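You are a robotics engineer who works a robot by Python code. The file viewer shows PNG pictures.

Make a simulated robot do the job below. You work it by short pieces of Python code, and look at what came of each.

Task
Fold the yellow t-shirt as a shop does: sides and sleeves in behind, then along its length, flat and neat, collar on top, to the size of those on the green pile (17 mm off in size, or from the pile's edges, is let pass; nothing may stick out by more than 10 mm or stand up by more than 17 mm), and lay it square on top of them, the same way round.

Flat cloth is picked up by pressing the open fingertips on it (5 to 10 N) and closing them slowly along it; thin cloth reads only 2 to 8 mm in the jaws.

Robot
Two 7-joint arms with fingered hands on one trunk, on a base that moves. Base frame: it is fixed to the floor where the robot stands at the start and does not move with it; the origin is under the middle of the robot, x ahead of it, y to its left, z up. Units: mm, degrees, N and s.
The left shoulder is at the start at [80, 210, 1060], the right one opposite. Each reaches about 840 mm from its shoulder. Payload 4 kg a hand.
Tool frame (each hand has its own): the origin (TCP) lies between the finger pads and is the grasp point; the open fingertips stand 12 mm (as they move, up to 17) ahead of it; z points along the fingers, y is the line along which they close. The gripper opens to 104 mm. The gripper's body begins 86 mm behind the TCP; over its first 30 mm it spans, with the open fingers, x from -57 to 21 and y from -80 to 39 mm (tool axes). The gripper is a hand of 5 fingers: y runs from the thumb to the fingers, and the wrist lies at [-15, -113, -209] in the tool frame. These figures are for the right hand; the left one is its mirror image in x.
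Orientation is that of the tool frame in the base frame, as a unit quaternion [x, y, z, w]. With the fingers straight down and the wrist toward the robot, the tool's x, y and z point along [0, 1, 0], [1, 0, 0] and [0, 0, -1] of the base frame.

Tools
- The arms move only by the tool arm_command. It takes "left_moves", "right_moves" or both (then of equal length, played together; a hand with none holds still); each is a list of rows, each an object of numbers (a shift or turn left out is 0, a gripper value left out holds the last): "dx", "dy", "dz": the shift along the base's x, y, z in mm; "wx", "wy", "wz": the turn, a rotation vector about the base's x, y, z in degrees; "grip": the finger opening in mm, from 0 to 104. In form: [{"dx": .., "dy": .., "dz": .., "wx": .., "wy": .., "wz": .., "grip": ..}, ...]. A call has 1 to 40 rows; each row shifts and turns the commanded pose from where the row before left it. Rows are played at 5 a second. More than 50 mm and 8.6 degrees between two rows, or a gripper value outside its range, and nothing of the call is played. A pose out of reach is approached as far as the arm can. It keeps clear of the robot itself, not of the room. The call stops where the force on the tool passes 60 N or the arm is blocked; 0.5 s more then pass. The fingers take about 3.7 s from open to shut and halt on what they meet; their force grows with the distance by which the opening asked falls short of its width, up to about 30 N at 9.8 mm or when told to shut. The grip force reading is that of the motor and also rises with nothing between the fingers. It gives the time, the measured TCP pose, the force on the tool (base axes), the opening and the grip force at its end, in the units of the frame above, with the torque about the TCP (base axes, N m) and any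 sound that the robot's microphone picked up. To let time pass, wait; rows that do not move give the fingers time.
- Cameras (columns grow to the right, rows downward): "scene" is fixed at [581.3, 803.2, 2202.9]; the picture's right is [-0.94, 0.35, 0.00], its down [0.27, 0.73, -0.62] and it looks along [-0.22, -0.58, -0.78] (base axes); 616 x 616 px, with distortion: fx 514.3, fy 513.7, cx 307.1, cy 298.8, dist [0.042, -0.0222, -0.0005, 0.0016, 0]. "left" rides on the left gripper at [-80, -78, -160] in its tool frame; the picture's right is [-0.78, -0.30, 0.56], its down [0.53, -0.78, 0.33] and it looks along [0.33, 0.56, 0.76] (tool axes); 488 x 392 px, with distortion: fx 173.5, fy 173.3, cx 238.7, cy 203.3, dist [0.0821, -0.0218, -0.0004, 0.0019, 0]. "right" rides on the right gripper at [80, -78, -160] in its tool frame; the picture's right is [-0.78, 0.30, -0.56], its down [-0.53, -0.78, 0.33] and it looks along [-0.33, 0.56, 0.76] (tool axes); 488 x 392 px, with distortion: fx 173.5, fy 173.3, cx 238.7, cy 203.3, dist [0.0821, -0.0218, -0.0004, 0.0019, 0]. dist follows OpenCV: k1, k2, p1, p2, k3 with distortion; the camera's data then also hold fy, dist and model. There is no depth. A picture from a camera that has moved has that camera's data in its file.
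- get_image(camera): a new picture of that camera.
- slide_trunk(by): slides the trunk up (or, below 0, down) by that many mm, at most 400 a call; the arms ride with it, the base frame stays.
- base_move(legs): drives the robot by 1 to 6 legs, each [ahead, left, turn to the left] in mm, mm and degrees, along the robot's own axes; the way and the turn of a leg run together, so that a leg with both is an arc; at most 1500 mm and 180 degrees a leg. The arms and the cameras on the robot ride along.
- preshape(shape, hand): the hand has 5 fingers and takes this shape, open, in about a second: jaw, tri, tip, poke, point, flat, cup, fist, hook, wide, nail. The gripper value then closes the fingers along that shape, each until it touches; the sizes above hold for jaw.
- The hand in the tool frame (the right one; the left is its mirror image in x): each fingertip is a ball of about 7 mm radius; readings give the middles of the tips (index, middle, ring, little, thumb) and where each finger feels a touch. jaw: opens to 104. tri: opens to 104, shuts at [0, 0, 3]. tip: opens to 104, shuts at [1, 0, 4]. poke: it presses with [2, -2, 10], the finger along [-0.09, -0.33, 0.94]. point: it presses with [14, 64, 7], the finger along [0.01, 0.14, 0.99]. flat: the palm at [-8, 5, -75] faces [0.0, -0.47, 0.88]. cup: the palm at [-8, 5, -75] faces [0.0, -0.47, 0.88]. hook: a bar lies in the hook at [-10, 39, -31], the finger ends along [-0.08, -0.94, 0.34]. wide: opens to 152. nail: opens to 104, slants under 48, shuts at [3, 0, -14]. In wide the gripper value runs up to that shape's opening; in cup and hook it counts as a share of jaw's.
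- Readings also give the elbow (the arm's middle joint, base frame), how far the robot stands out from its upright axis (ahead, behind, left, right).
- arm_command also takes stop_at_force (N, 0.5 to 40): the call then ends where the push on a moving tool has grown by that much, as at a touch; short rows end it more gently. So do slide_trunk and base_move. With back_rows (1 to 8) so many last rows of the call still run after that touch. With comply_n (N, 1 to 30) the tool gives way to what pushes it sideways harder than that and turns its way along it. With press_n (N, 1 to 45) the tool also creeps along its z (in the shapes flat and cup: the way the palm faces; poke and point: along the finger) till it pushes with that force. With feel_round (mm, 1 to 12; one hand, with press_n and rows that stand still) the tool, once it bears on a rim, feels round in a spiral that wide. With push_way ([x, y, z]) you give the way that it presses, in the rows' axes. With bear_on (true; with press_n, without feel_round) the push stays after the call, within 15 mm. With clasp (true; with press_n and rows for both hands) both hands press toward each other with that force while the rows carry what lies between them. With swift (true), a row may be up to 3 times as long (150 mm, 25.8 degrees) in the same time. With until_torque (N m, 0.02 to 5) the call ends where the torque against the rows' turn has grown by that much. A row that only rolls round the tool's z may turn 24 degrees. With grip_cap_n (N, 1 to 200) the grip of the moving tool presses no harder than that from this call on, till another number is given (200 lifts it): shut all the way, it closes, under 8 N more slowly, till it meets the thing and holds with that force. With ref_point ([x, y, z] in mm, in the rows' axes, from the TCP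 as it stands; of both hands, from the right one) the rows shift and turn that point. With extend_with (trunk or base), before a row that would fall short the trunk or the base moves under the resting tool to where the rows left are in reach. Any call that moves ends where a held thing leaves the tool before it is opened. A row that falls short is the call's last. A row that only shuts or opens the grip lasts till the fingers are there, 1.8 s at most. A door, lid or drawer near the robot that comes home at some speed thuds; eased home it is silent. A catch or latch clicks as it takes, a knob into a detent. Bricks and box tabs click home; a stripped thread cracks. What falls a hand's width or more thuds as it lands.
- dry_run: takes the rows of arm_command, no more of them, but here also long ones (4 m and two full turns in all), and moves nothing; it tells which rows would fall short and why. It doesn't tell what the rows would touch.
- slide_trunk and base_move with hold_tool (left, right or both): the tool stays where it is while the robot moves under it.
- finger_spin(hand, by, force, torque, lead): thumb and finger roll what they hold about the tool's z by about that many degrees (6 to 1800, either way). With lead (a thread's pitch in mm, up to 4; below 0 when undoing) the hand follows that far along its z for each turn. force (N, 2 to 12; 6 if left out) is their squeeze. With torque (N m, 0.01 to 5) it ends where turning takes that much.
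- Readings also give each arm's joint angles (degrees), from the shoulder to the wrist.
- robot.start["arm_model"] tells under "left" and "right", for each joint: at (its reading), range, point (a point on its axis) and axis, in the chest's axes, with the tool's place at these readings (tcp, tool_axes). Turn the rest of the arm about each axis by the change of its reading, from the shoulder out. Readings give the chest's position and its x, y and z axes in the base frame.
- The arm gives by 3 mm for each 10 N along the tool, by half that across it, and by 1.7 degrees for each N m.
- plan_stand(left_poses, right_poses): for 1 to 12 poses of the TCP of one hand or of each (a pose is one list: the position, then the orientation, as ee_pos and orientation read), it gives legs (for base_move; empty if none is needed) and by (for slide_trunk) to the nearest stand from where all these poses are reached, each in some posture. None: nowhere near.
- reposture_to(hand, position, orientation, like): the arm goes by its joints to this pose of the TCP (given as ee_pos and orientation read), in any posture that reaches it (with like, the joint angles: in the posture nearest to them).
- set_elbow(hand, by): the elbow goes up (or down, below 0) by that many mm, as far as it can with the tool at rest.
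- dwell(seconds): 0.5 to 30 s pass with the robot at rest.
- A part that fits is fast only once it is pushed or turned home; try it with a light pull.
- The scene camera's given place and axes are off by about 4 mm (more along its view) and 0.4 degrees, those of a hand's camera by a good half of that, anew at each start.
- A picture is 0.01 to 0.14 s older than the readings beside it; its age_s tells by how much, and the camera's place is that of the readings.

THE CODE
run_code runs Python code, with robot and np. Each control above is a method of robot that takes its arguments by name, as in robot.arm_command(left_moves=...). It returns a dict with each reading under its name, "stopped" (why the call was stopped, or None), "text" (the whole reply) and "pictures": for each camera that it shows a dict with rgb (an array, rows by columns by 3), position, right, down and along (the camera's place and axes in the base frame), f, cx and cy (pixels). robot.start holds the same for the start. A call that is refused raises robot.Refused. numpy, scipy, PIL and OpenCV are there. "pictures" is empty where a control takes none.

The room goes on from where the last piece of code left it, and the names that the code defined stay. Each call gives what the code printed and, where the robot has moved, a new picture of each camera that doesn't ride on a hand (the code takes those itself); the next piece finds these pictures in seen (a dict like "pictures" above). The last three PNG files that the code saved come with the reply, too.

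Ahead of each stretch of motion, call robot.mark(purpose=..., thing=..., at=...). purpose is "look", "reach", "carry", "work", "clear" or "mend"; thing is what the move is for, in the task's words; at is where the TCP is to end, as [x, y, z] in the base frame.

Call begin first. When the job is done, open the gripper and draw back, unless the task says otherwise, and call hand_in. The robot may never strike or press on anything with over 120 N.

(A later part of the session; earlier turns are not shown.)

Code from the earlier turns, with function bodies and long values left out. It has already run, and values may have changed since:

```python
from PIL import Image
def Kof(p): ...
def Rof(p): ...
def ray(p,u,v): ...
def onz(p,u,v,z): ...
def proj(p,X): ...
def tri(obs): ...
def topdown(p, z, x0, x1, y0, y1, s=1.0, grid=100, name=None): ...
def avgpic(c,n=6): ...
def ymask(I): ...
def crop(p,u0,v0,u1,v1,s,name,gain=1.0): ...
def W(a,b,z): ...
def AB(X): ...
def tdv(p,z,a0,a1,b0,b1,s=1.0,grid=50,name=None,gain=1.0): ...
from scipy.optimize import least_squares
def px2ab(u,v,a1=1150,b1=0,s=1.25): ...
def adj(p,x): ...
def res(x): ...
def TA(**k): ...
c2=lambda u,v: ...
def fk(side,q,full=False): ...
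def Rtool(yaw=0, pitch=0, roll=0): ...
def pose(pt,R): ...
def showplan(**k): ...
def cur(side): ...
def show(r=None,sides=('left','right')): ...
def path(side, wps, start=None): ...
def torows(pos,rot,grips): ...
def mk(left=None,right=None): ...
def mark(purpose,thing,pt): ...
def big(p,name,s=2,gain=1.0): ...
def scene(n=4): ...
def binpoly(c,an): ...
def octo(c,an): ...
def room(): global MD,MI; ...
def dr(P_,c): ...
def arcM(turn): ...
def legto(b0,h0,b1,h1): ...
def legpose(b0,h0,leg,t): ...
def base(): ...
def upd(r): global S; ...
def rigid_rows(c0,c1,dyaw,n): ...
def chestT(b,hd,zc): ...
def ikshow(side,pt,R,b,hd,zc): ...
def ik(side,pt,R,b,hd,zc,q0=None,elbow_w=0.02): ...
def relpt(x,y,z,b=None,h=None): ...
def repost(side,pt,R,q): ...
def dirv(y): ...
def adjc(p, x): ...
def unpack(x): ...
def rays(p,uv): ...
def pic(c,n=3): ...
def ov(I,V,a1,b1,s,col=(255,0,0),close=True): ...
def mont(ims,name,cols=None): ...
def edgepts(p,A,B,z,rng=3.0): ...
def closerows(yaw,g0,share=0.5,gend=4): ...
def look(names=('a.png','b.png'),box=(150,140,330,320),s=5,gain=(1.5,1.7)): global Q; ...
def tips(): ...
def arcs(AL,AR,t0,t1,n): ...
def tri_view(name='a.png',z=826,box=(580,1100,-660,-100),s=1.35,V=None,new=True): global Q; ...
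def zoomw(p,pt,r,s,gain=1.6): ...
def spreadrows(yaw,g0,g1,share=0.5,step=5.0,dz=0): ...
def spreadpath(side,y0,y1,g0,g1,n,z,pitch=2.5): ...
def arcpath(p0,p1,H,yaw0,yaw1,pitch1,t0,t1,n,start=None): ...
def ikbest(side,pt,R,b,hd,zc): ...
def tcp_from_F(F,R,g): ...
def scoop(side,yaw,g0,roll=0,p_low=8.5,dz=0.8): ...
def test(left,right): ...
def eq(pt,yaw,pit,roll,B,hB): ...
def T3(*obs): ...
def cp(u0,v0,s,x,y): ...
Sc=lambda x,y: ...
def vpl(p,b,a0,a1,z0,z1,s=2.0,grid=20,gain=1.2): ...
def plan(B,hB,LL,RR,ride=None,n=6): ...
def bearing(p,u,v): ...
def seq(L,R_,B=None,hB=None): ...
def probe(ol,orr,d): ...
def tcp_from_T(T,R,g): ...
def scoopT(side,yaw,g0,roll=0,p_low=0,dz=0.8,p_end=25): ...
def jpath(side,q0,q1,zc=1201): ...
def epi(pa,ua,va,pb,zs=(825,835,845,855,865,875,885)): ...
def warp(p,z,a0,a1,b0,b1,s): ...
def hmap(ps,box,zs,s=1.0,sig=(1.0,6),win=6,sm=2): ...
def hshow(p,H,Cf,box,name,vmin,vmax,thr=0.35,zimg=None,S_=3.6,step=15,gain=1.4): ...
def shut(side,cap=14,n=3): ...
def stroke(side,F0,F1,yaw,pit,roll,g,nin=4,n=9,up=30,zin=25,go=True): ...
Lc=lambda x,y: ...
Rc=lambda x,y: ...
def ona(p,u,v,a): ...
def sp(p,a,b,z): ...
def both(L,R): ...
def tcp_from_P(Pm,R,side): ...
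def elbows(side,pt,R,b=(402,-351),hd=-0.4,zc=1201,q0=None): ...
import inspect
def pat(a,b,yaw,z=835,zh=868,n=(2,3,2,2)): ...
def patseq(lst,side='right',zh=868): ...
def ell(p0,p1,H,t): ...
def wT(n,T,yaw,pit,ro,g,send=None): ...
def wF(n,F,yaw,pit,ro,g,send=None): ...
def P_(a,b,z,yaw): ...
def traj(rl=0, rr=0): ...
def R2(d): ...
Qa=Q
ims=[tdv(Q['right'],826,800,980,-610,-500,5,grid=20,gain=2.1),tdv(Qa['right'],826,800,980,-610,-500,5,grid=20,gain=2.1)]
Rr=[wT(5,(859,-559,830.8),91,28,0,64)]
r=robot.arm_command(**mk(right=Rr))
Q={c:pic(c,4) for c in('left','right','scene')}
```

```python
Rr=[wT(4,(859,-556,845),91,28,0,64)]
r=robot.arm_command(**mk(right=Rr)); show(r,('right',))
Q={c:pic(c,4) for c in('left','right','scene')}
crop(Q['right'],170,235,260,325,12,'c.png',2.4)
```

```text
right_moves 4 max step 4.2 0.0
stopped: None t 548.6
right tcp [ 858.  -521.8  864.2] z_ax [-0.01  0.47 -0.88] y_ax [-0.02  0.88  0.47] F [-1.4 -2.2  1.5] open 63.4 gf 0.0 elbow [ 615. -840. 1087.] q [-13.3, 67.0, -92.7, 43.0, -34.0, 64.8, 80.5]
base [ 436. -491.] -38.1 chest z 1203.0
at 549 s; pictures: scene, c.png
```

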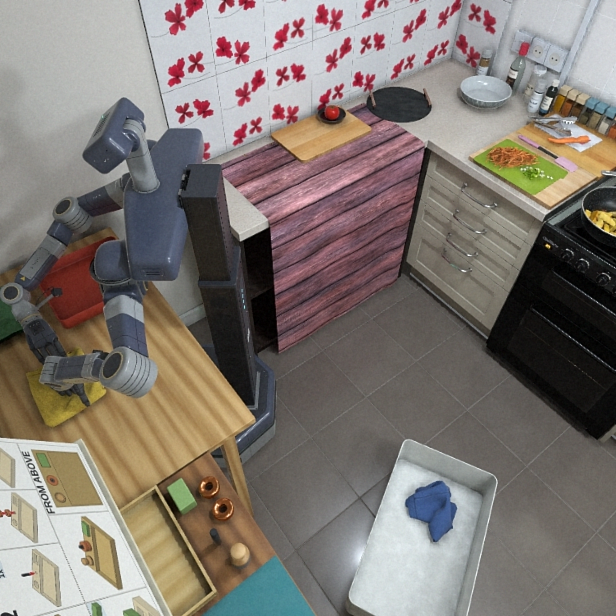

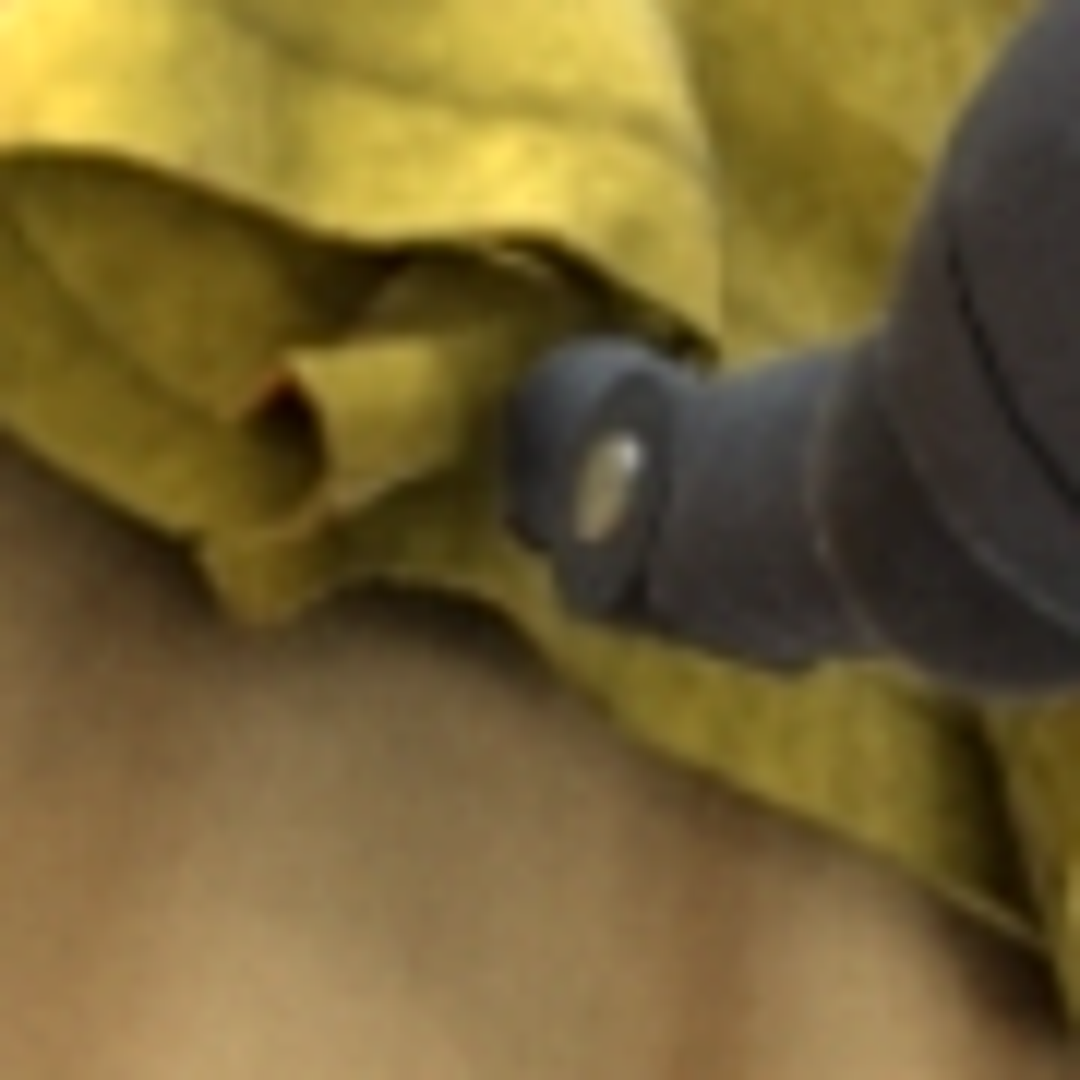

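```python
Qb=Q
Rr=[wT(3,(859,-580,845),91,28,0,64),wT(3,(859,-580,832),91,30,0,64)]
r=robot.arm_command(**mk(right=Rr)); show(r,('right',))
Q={c:pic(c,4) for c in('left','right','scene')}
crop(Q['right'],180,215,270,305,12,'c.png',2.4)
ims=[tdv(q['right'],824,820,940,-600,-520,7,grid=10,gain=2.2) for q in(Qa,Qb,Q)]
mont(ims,'t.png',3)
for q in(Qa,Qb,Q): print(AB(q['right']['position']).round())
```

```text
right_moves 6 max step 11.7 0.7
stopped: None t 550.3
right tcp [ 858.5 -546.7  853.7] z_ax [-0.01  0.5  -0.87] y_ax [-0.02  0.87  0.5 ] F [-1.  -1.8  1.1] open 63.4 gf 0.0 elbow [ 607. -845. 1077.] q [-11.7, 65.1, -91.6, 39.2, -33.1, 69.1, 76.1]
base [ 436. -491.] -38.1 chest z 1203.0
[ 764. -663.  975.]
[ 784. -662.  973.]
[ 784. -691.  957.]
at 550 s; pictures: scene, c.png, t.png
```

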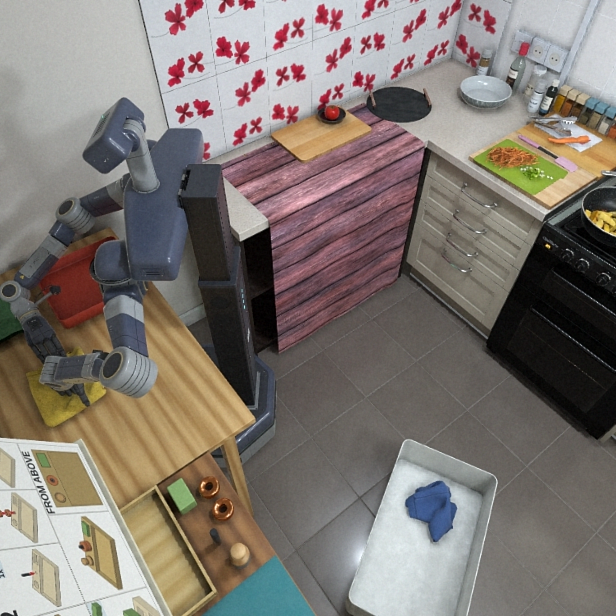

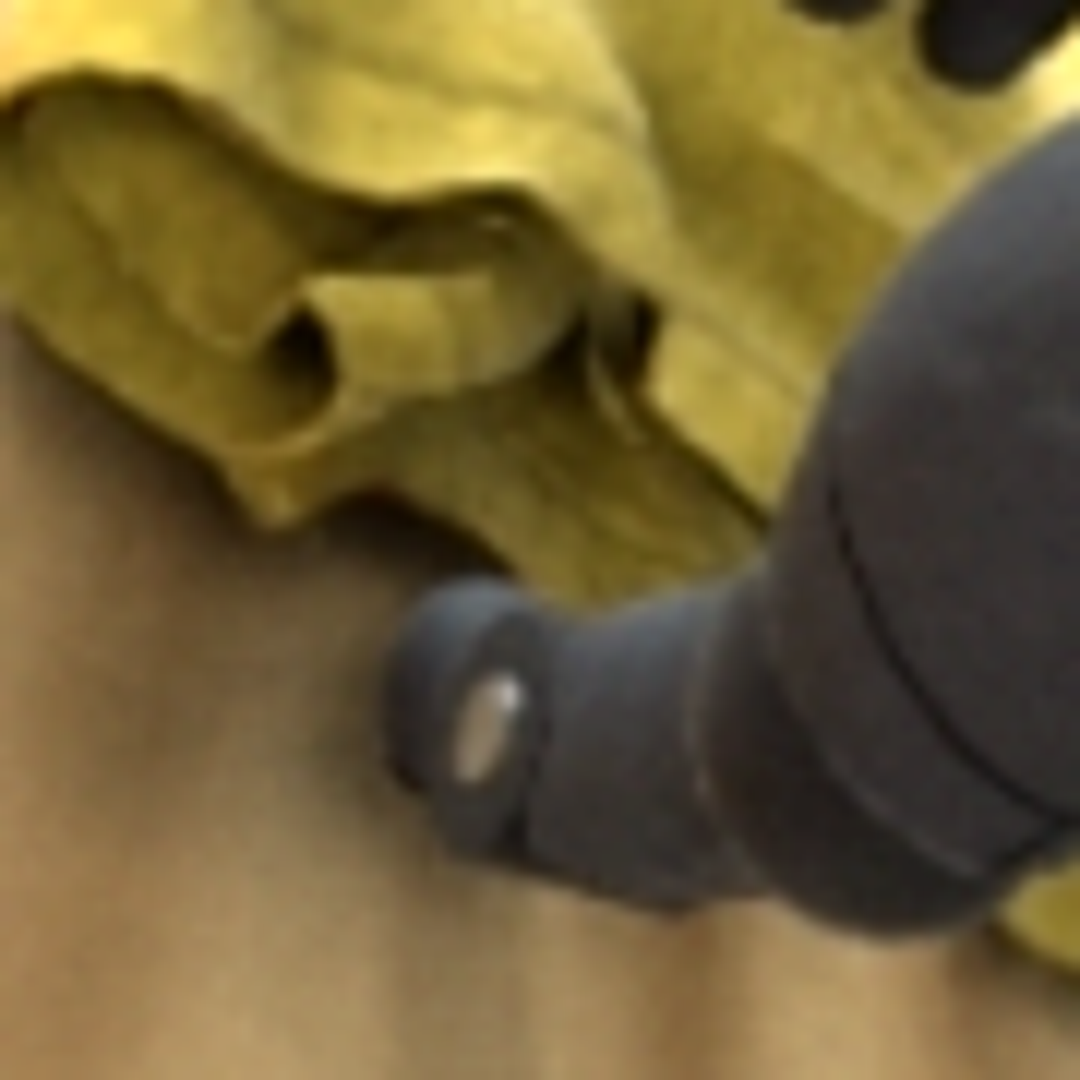

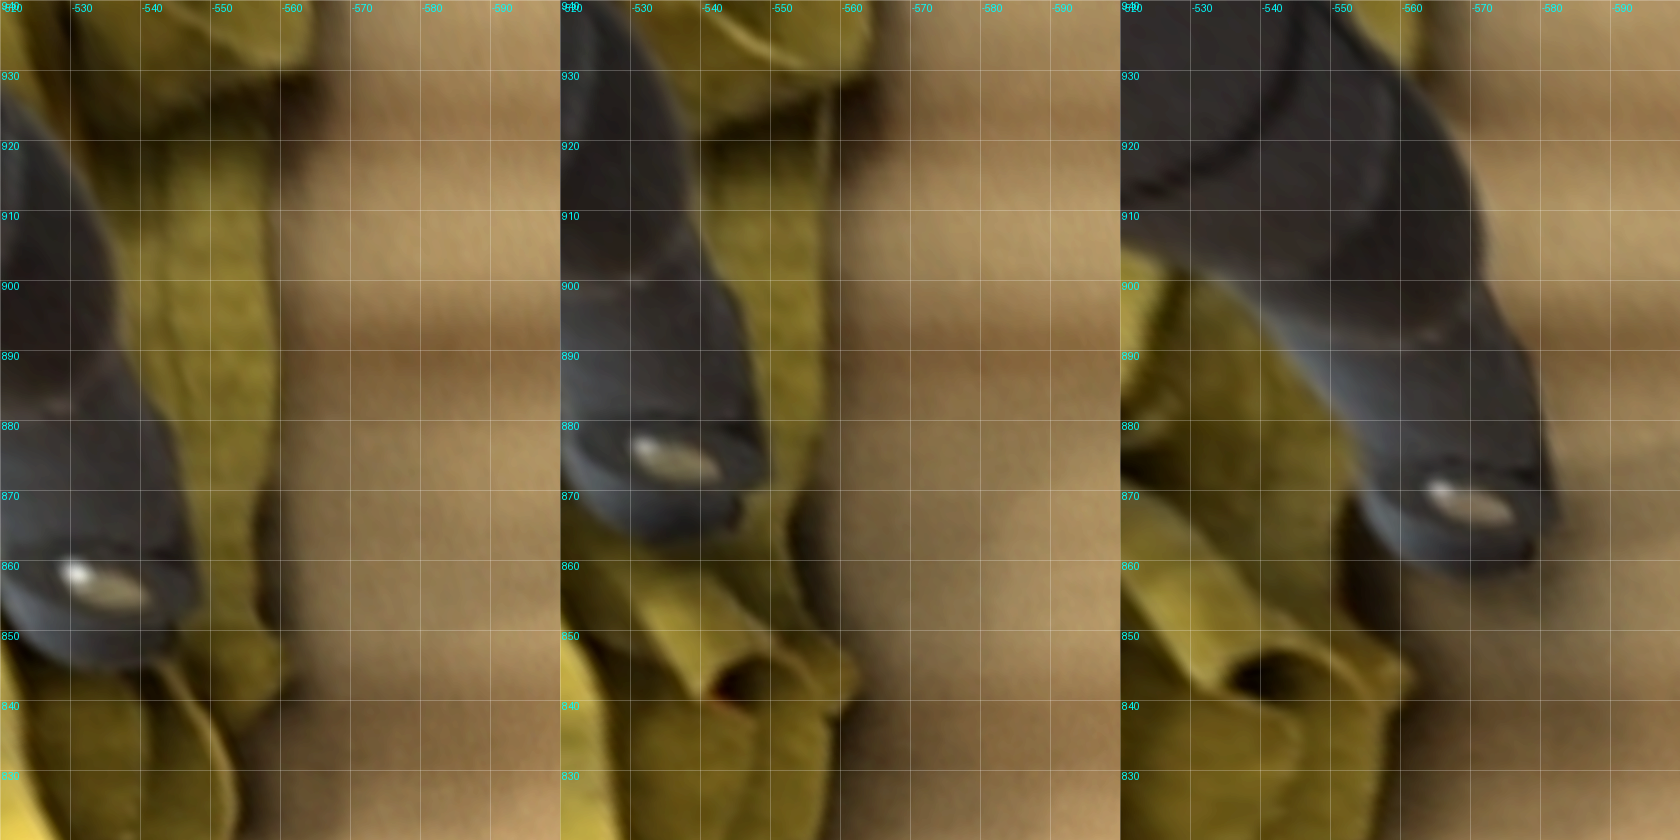

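```python
Rr=[wT(3,(857,-565,830.6),91,30,0,64),wT(2,(857,-560,833.5),91,30,0,64),wT(2,(857,-555,840),91,30,0,64),wT(2,(857,-551,845),91,30,0,64)]
r=robot.arm_command(**mk(right=Rr)); show(r,('right',))
Q={c:pic(c,4) for c in('left','right','scene')}
crop(Q['right'],170,235,260,325,12,'c.png',2.4)
```

```text
right_moves 9 max step 6.0 0.1
stopped: None t 552.5
right tcp [ 856.7 -518.5  866.1] z_ax [-0.01  0.5  -0.87] y_ax [-0.02  0.87  0.5 ] F [-1.6 -1.8  0.4] open 63.7 gf 0.1 elbow [ 612. -840. 1082.] q [-13.0, 66.0, -91.7, 43.1, -33.4, 65.0, 79.3]
base [ 436. -491.] -38.1 chest z 1203.0
at 552 s; pictures: scene, c.png
```

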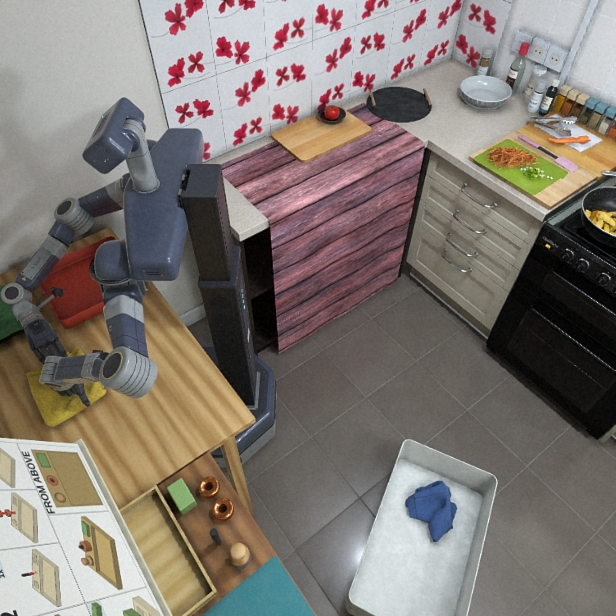

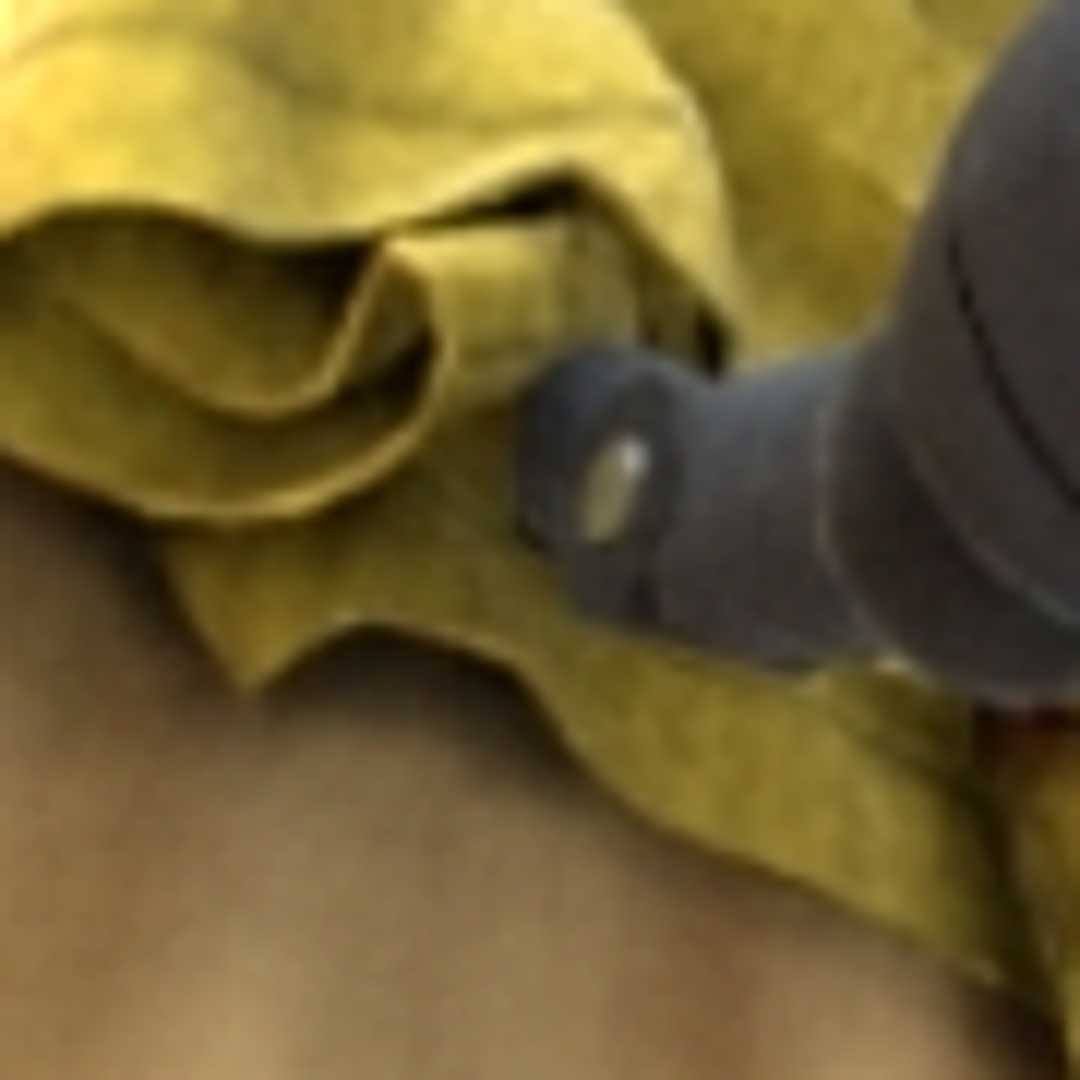

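```python
gq=48
RRq=Rtool(45,12,0); RLq=Rtool(-45,-11,0)
FR=np.array([833.,-515,0]); TL=np.array([941.,-520,0])
pR=tcp_from_F(FR+[0,0,848],RRq,gq); pL=tcp_from_T(TL+[0,0,848],RLq,gq)
print(pR,pL)
pl,Rl=cur('left')
L=[(2,pl+[0,0,32],Rl),(8,pL+[3,-2,32],RLq,gq),(3,pL+[0,0,22],RLq)]
Rr=[wT(2,(857,-574,852),91,29,0,64),wT(3,(835,-590,872),75,23,0,56,gq),(5,pR+[-2,-2,30],RRq),(3,pR+[0,0,22],RRq)]
test(L,Rr)
mark('reach','yellow t-shirt (both shoulder corners)',pR)
r=robot.arm_command(**mk(left=L,right=Rr)); show(r)
tri_view('tv.png',835,box=(760,1020,-620,-440),s=3.6)
mont([Image.fromarray(np.clip(Q[c]['rgb'][150:330,130:350]*g_,0,255).astype(np.uint8)).resize((990,810),Image.BICUBIC) for c,g_ in(('left',1.4),('right',1.9))],'hc.png',2)
```

```text
[ 811.15307378 -536.84692622  845.21546605] [ 963.02263609 -542.02263609  844.18725825]
left_moves 13 max step 35.3 5.5
right_moves 13 max step 12.7 6.4
every row is in reach

left_moves 13 max step 35.3 5.5
right_moves 13 max step 12.7 6.4
stopped: None t 556.2
left tcp [ 962.1 -541.8  864. ] z_ax [-0.14  0.15 -0.98] y_ax [ 0.69 -0.69 -0.2 ] F [-0.9 -0.1 -2.7] open 48.2 gf 0.0 elbow [ 883. -211. 1217.] q [68.0, 91.3, -115.5, 106.5, 64.3, -45.1, 44.0]
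right tcp [ 811.1 -536.8  867.1] z_ax [ 0.15  0.15 -0.98] y_ax [0.69 0.69 0.21] F [-1.5 -1.1  0.8] open 48.2 gf 0.1 elbow [ 632. -834. 1279.] q [-14.5, 102.0, -139.5, 95.5, -21.0, -14.0, 134.4]
base [ 436. -491.] -38.1 chest z 1201.6
at 556 s; pictures: scene, tv.png, hc.png
```

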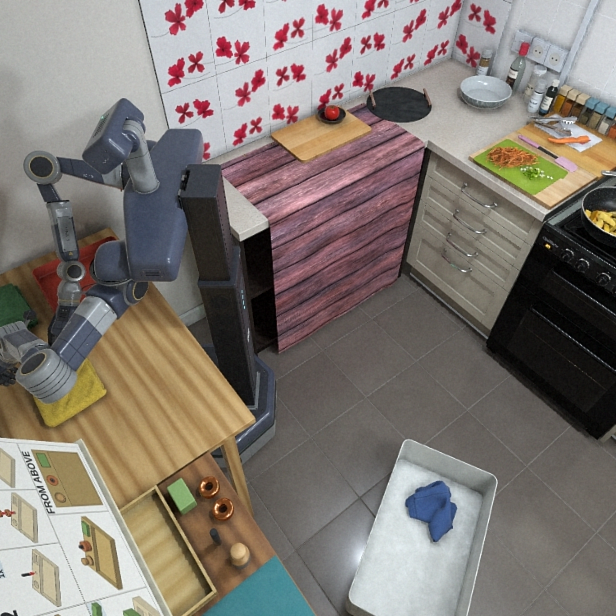

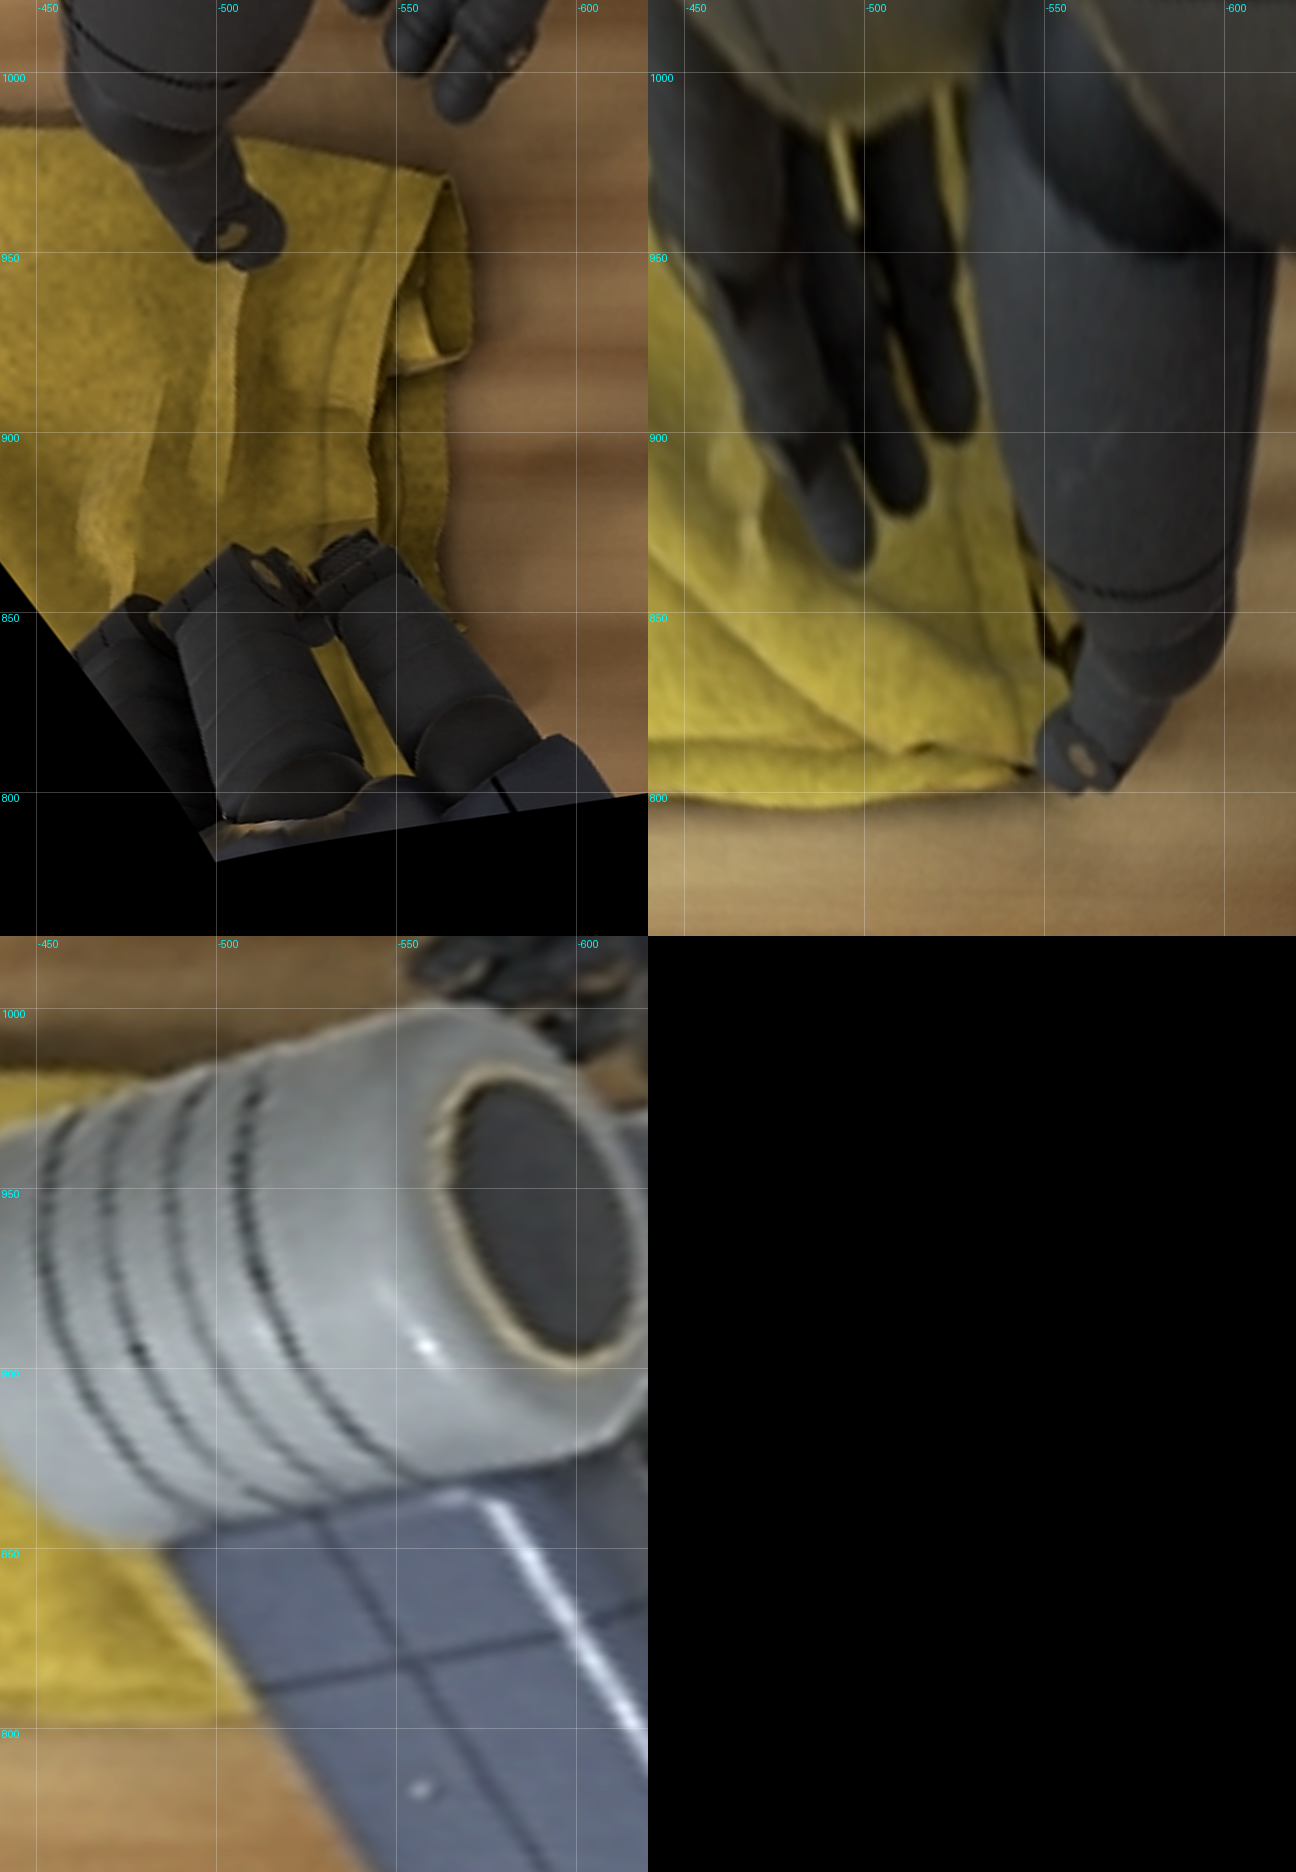

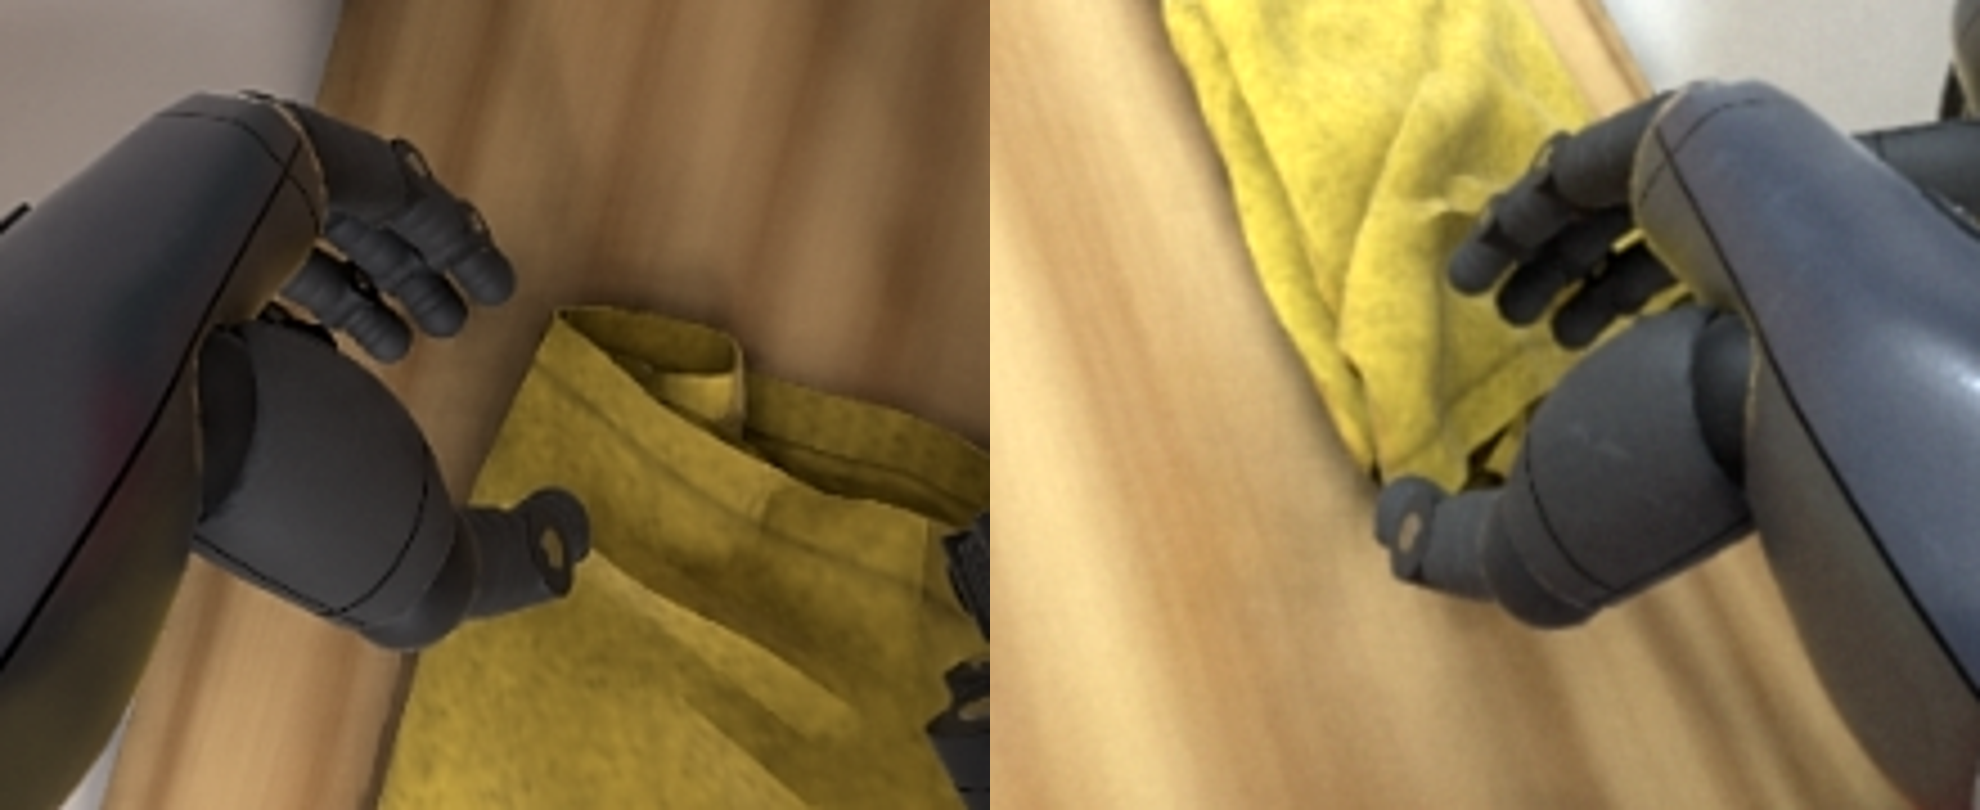

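```python
pl,Rl=cur('left'); pr,Rr_=cur('right')
L=[(4,(963,-541,840.5),RLq)]; Rr=[(4,(811,-536,840.5),RRq)]
mark('work','yellow t-shirt (pinch both shoulder corners)',(826,-521,836))
r=robot.arm_command(**mk(left=L,right=Rr)); show(r); tips()
Lr=[{}]*1+closerows(-45,48,-0.5,gend=9); Rw=[{}]*1+closerows(45,48,0.5,gend=9)
r=robot.arm_command(**both(Lr,Rw),press_n=6,grip_cap_n=14); show(r); tips()
Q={c:pic(c,3) for c in('left','right','scene')}
mont([Image.fromarray(np.clip(Q[c]['rgb'][180:310,165:320]*g_,0,255).astype(np.uint8)).resize((930,780),Image.BICUBIC) for c,g_ in(('left',1.7),('right',1.7))],'hc.png',2)
```

```text
left_moves 4 max step 7.0 0.2
right_moves 4 max step 7.9 0.1
stopped: None t 557.5
left tcp [ 962.9 -540.7  840.5] z_ax [-0.13  0.13 -0.98] y_ax [ 0.69 -0.7  -0.19] F [0.  0.1 0.2] open 48.2 gf 0.0 elbow [ 882. -209. 1197.] q [68.4, 87.3, -117.9, 105.0, 58.8, -43.4, 45.3]
right tcp [ 810.6 -535.7  841. ] z_ax [ 0.15  0.14 -0.98] y_ax [0.69 0.69 0.2 ] F [-0.4 -2.1  1.2] open 48.2 gf 0.1 elbow [ 640. -831. 1257.] q [-15.5, 97.6, -140.5, 92.8, -21.6, -15.5, 132.5]
base [ 436. -491.] -38.1 chest z 1201.6
left [[-5.3, 30.7, 4.2], [10.8, 31.0, 3.1], [27.2, 30.6, 0.5], [41.5, 33.2, -11.3], [0.4, -32.1, 3.3]] None
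right [[5.9, 31.4, 3.8], [-11.2, 31.3, 4.2], [-27.0, 32.5, -0.3], [-42.6, 34.4, -11.8], [0.2, -32.1, 2.7]] None
stopped: None t 561.0
left tcp [ 948.  -527.8  834. ] z_ax [-0.13  0.13 -0.98] y_ax [ 0.69 -0.7  -0.18] F [-0.  -1.7  5.7] open 11.9 gf 13.9 elbow [ 872. -195. 1190.] q [71.8, 85.9, -119.5, 108.0, 54.5, -43.1, 46.5]
right tcp [ 824.9 -521.4  836.6] z_ax [ 0.15  0.14 -0.98] y_ax [0.69 0.69 0.21] F [-1.8 -2.1  5.2] open 9.4 gf 14.1 elbow [ 647. -817. 1249.] q [-18.7, 96.2, -140.2, 88.3, -19.8, -13.8, 132.2]
base [ 436. -491.] -38.1 chest z 1201.7
left [[-5.2, 13.3, 2.9], [11.4, 11.5, 3.3], [26.8, 7.5, 0.8], [42.4, 9.4, -11.5], [-0.7, -3.5, -0.1]] [[-9.8, 12.5, 12.3], None, None, None, None]
right [[6.2, 10.7, 3.3], [-11.0, 11.0, 2.6], [-28.2, 7.2, 0.7], [-42.5, 9.0, -11.6], [1.2, -6.3, 1.2]] None
at 561 s; pictures: scene, hc.png
```

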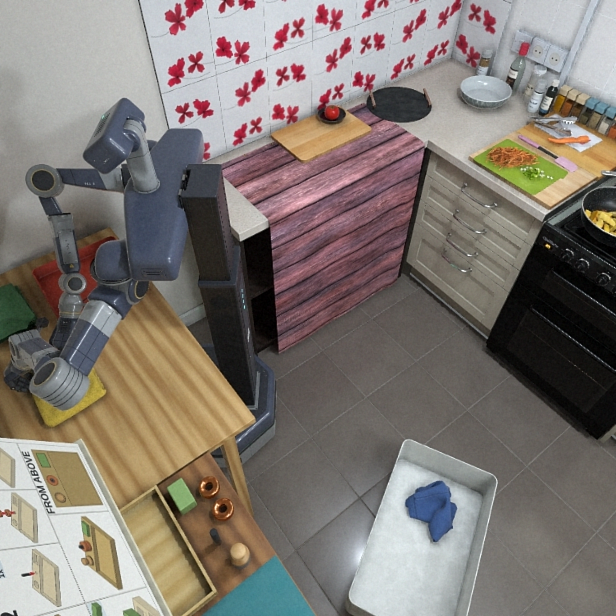

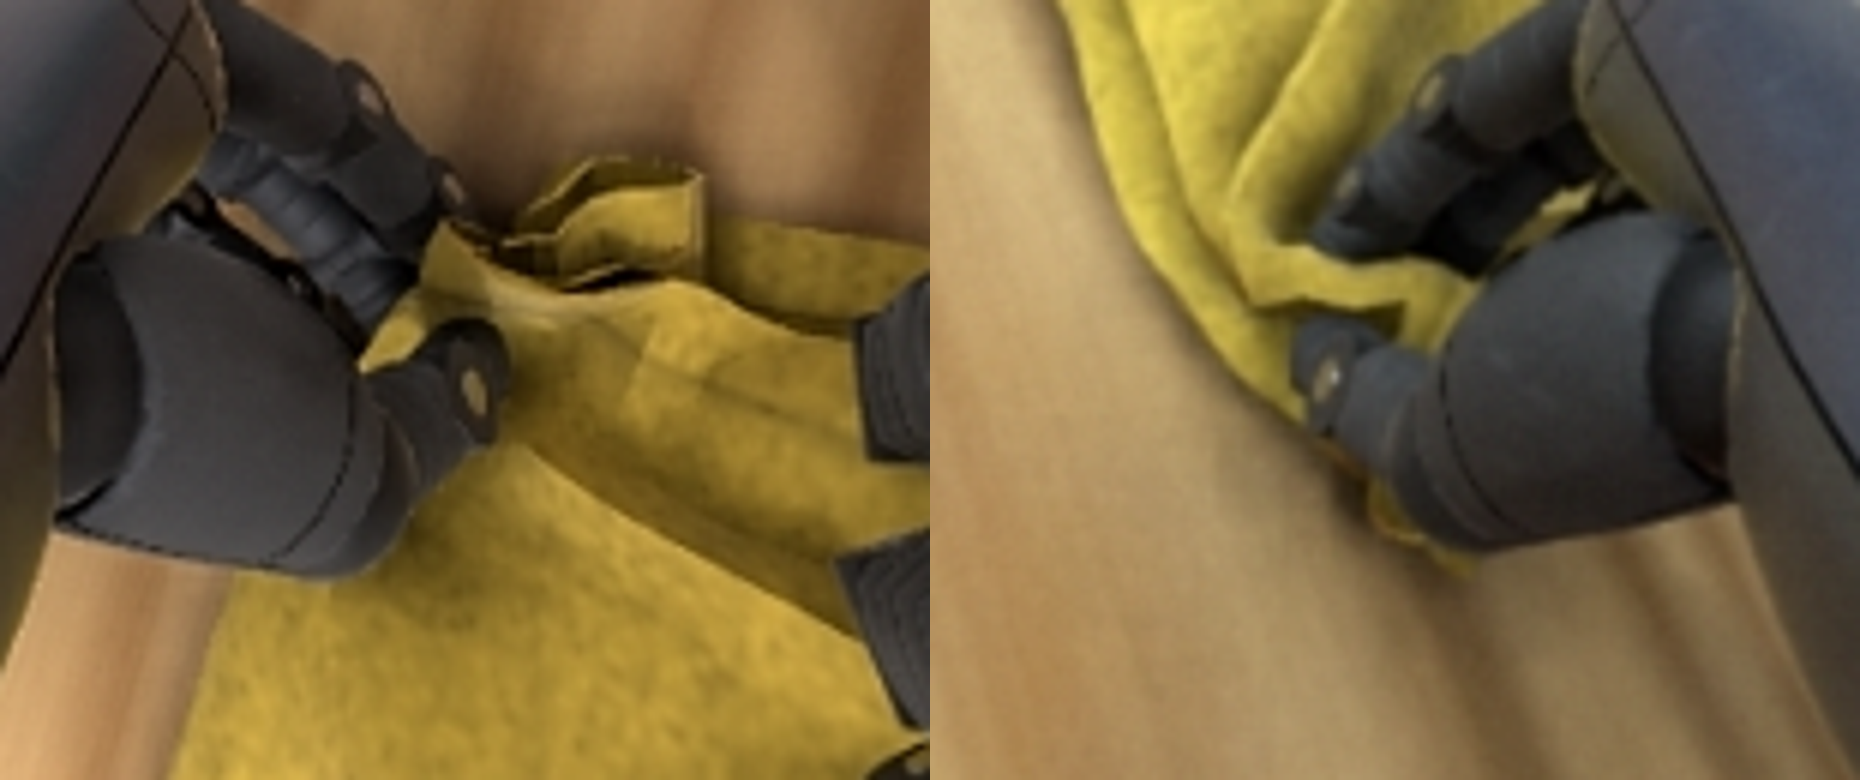

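```python
pl,Rl=cur('left'); pr,Rr_=cur('right')
L=[(4,pl+[4,-2,32],Rl)]; Rr=[(4,pr+[-3,-2,30],Rr_)]
mark('carry','yellow t-shirt (lift the open end)',pr+[-3,-2,30])
r=robot.arm_command(**mk(left=L,right=Rr)); show(r); tips()
Q={c:pic(c,3) for c in('left','right','scene')}
mont([Image.fromarray(np.clip(Q[c]['rgb'][170:320,150:330]*g_,0,255).astype(np.uint8)).resize((990,825),Image.BICUBIC) for c,g_ in(('left',1.7),('right',1.7))],'hc.png',2)
```

```text
left_moves 4 max step 9.6 0.0
right_moves 4 max step 9.0 0.0
stopped: None t 562.4
left tcp [ 951.6 -527.6  861.8] z_ax [-0.13  0.13 -0.98] y_ax [ 0.69 -0.7  -0.19] F [-0.   0.9 -2.9] open 9.4 gf 14.0 elbow [ 870. -193. 1211.] q [72.2, 90.0, -116.0, 110.0, 60.5, -45.0, 44.5]
right tcp [ 822.9 -523.1  863.9] z_ax [ 0.15  0.14 -0.98] y_ax [0.69 0.69 0.2 ] F [-1.2 -1.2  0.3] open 5.4 gf 13.7 elbow [ 641. -817. 1277.] q [-18.2, 101.6, -139.9, 92.1, -16.6, -13.2, 132.1]
base [ 436. -490.] -38.1 chest z 1201.6
left [[-6.4, 12.3, 4.4], [11.1, 11.3, 3.1], [27.3, 6.9, 0.6], [42.4, 8.2, -12.4], [-0.7, -3.5, -0.1]] None
right [[5.9, 10.2, 3.1], [-11.8, 9.6, 4.0], [-27.5, 4.3, -0.3], [-43.0, 6.1, -11.7], [1.2, -6.3, 1.2]] None
at 562 s; pictures: scene, hc.png
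```

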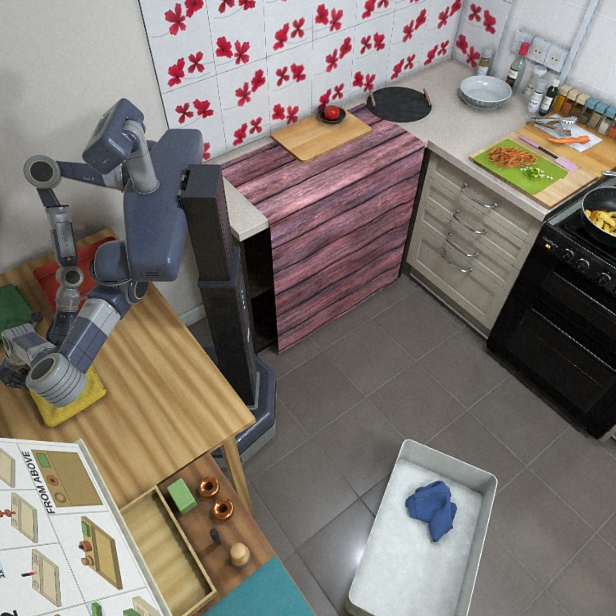

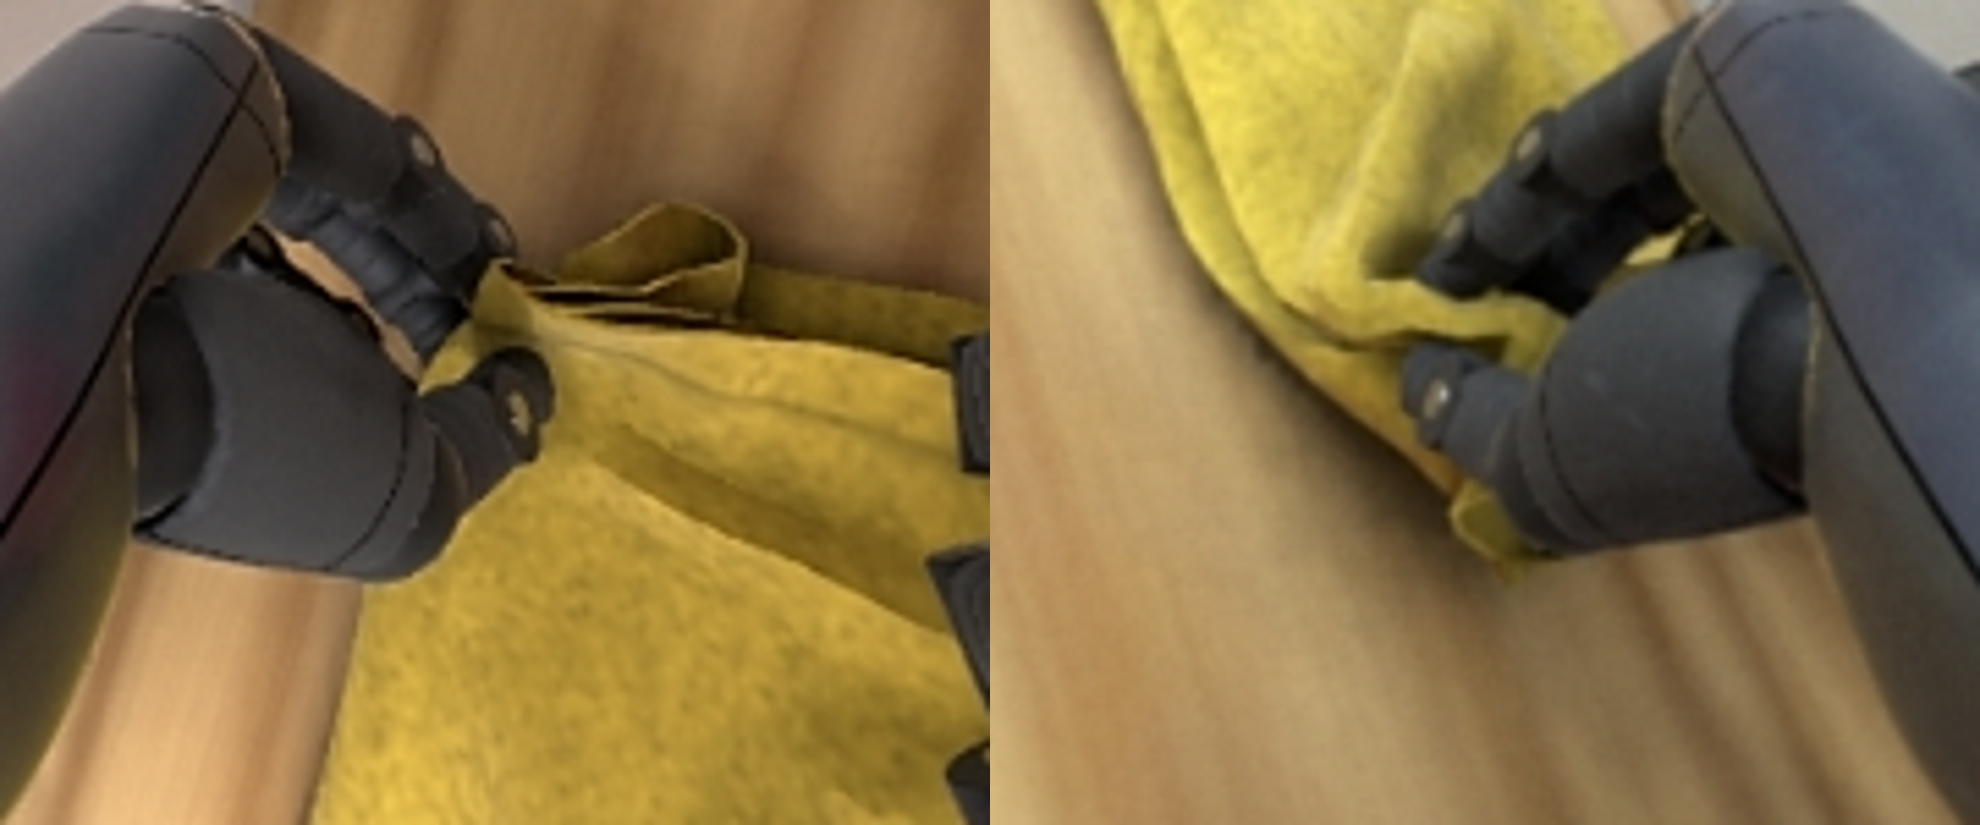

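```python
import copy
def shifted(p,d):
    q=dict(p); q['position']=np.array(p['position'])-W(*d); return q
Rp=shifted(Q['right'],(-2,-1.7,27.3)); Lp=shifted(Q['left'],(3.6,0.2,27.8))
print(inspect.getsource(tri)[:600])
def ground(p,u,v,z):
    s=least_squares(lambda x: proj(p,W(x[0],x[1],z)[None])[0]-[u,v],[880,-540]); return s.x
for nm,p0,p1,uv,z in [('collar tip near',Rp,Q['right'],(255,275.5),824),('tube edge',Rp,Q['right'],(225,248),830),('band far',Lp,Q['left'],(283,215.5),824),('band mid',Lp,Q['left'],(319,220),824)]:
    x=ground(p0,*uv,z); print(nm,x.round(),[proj(p1,W(x[0],x[1],z+h)[None])[0].round(1) for h in(0,14,28)])
crop(Q['right'],195,215,275,295,13,'c.png',1.7)
crop(Q['left'],220,195,340,255,10,'a.png',2.0)
```

```text
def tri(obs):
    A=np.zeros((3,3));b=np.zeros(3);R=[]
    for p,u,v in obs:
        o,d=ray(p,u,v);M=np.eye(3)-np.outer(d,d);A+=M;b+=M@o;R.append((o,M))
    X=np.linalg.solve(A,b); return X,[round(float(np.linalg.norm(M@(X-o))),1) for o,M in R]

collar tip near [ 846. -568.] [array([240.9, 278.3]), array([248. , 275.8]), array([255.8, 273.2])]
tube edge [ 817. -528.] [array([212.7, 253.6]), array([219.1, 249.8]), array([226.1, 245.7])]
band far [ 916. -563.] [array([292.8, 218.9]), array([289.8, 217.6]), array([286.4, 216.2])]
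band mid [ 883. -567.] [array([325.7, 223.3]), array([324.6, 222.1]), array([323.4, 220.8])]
at 562 s; pictures: c.png, a.png
```

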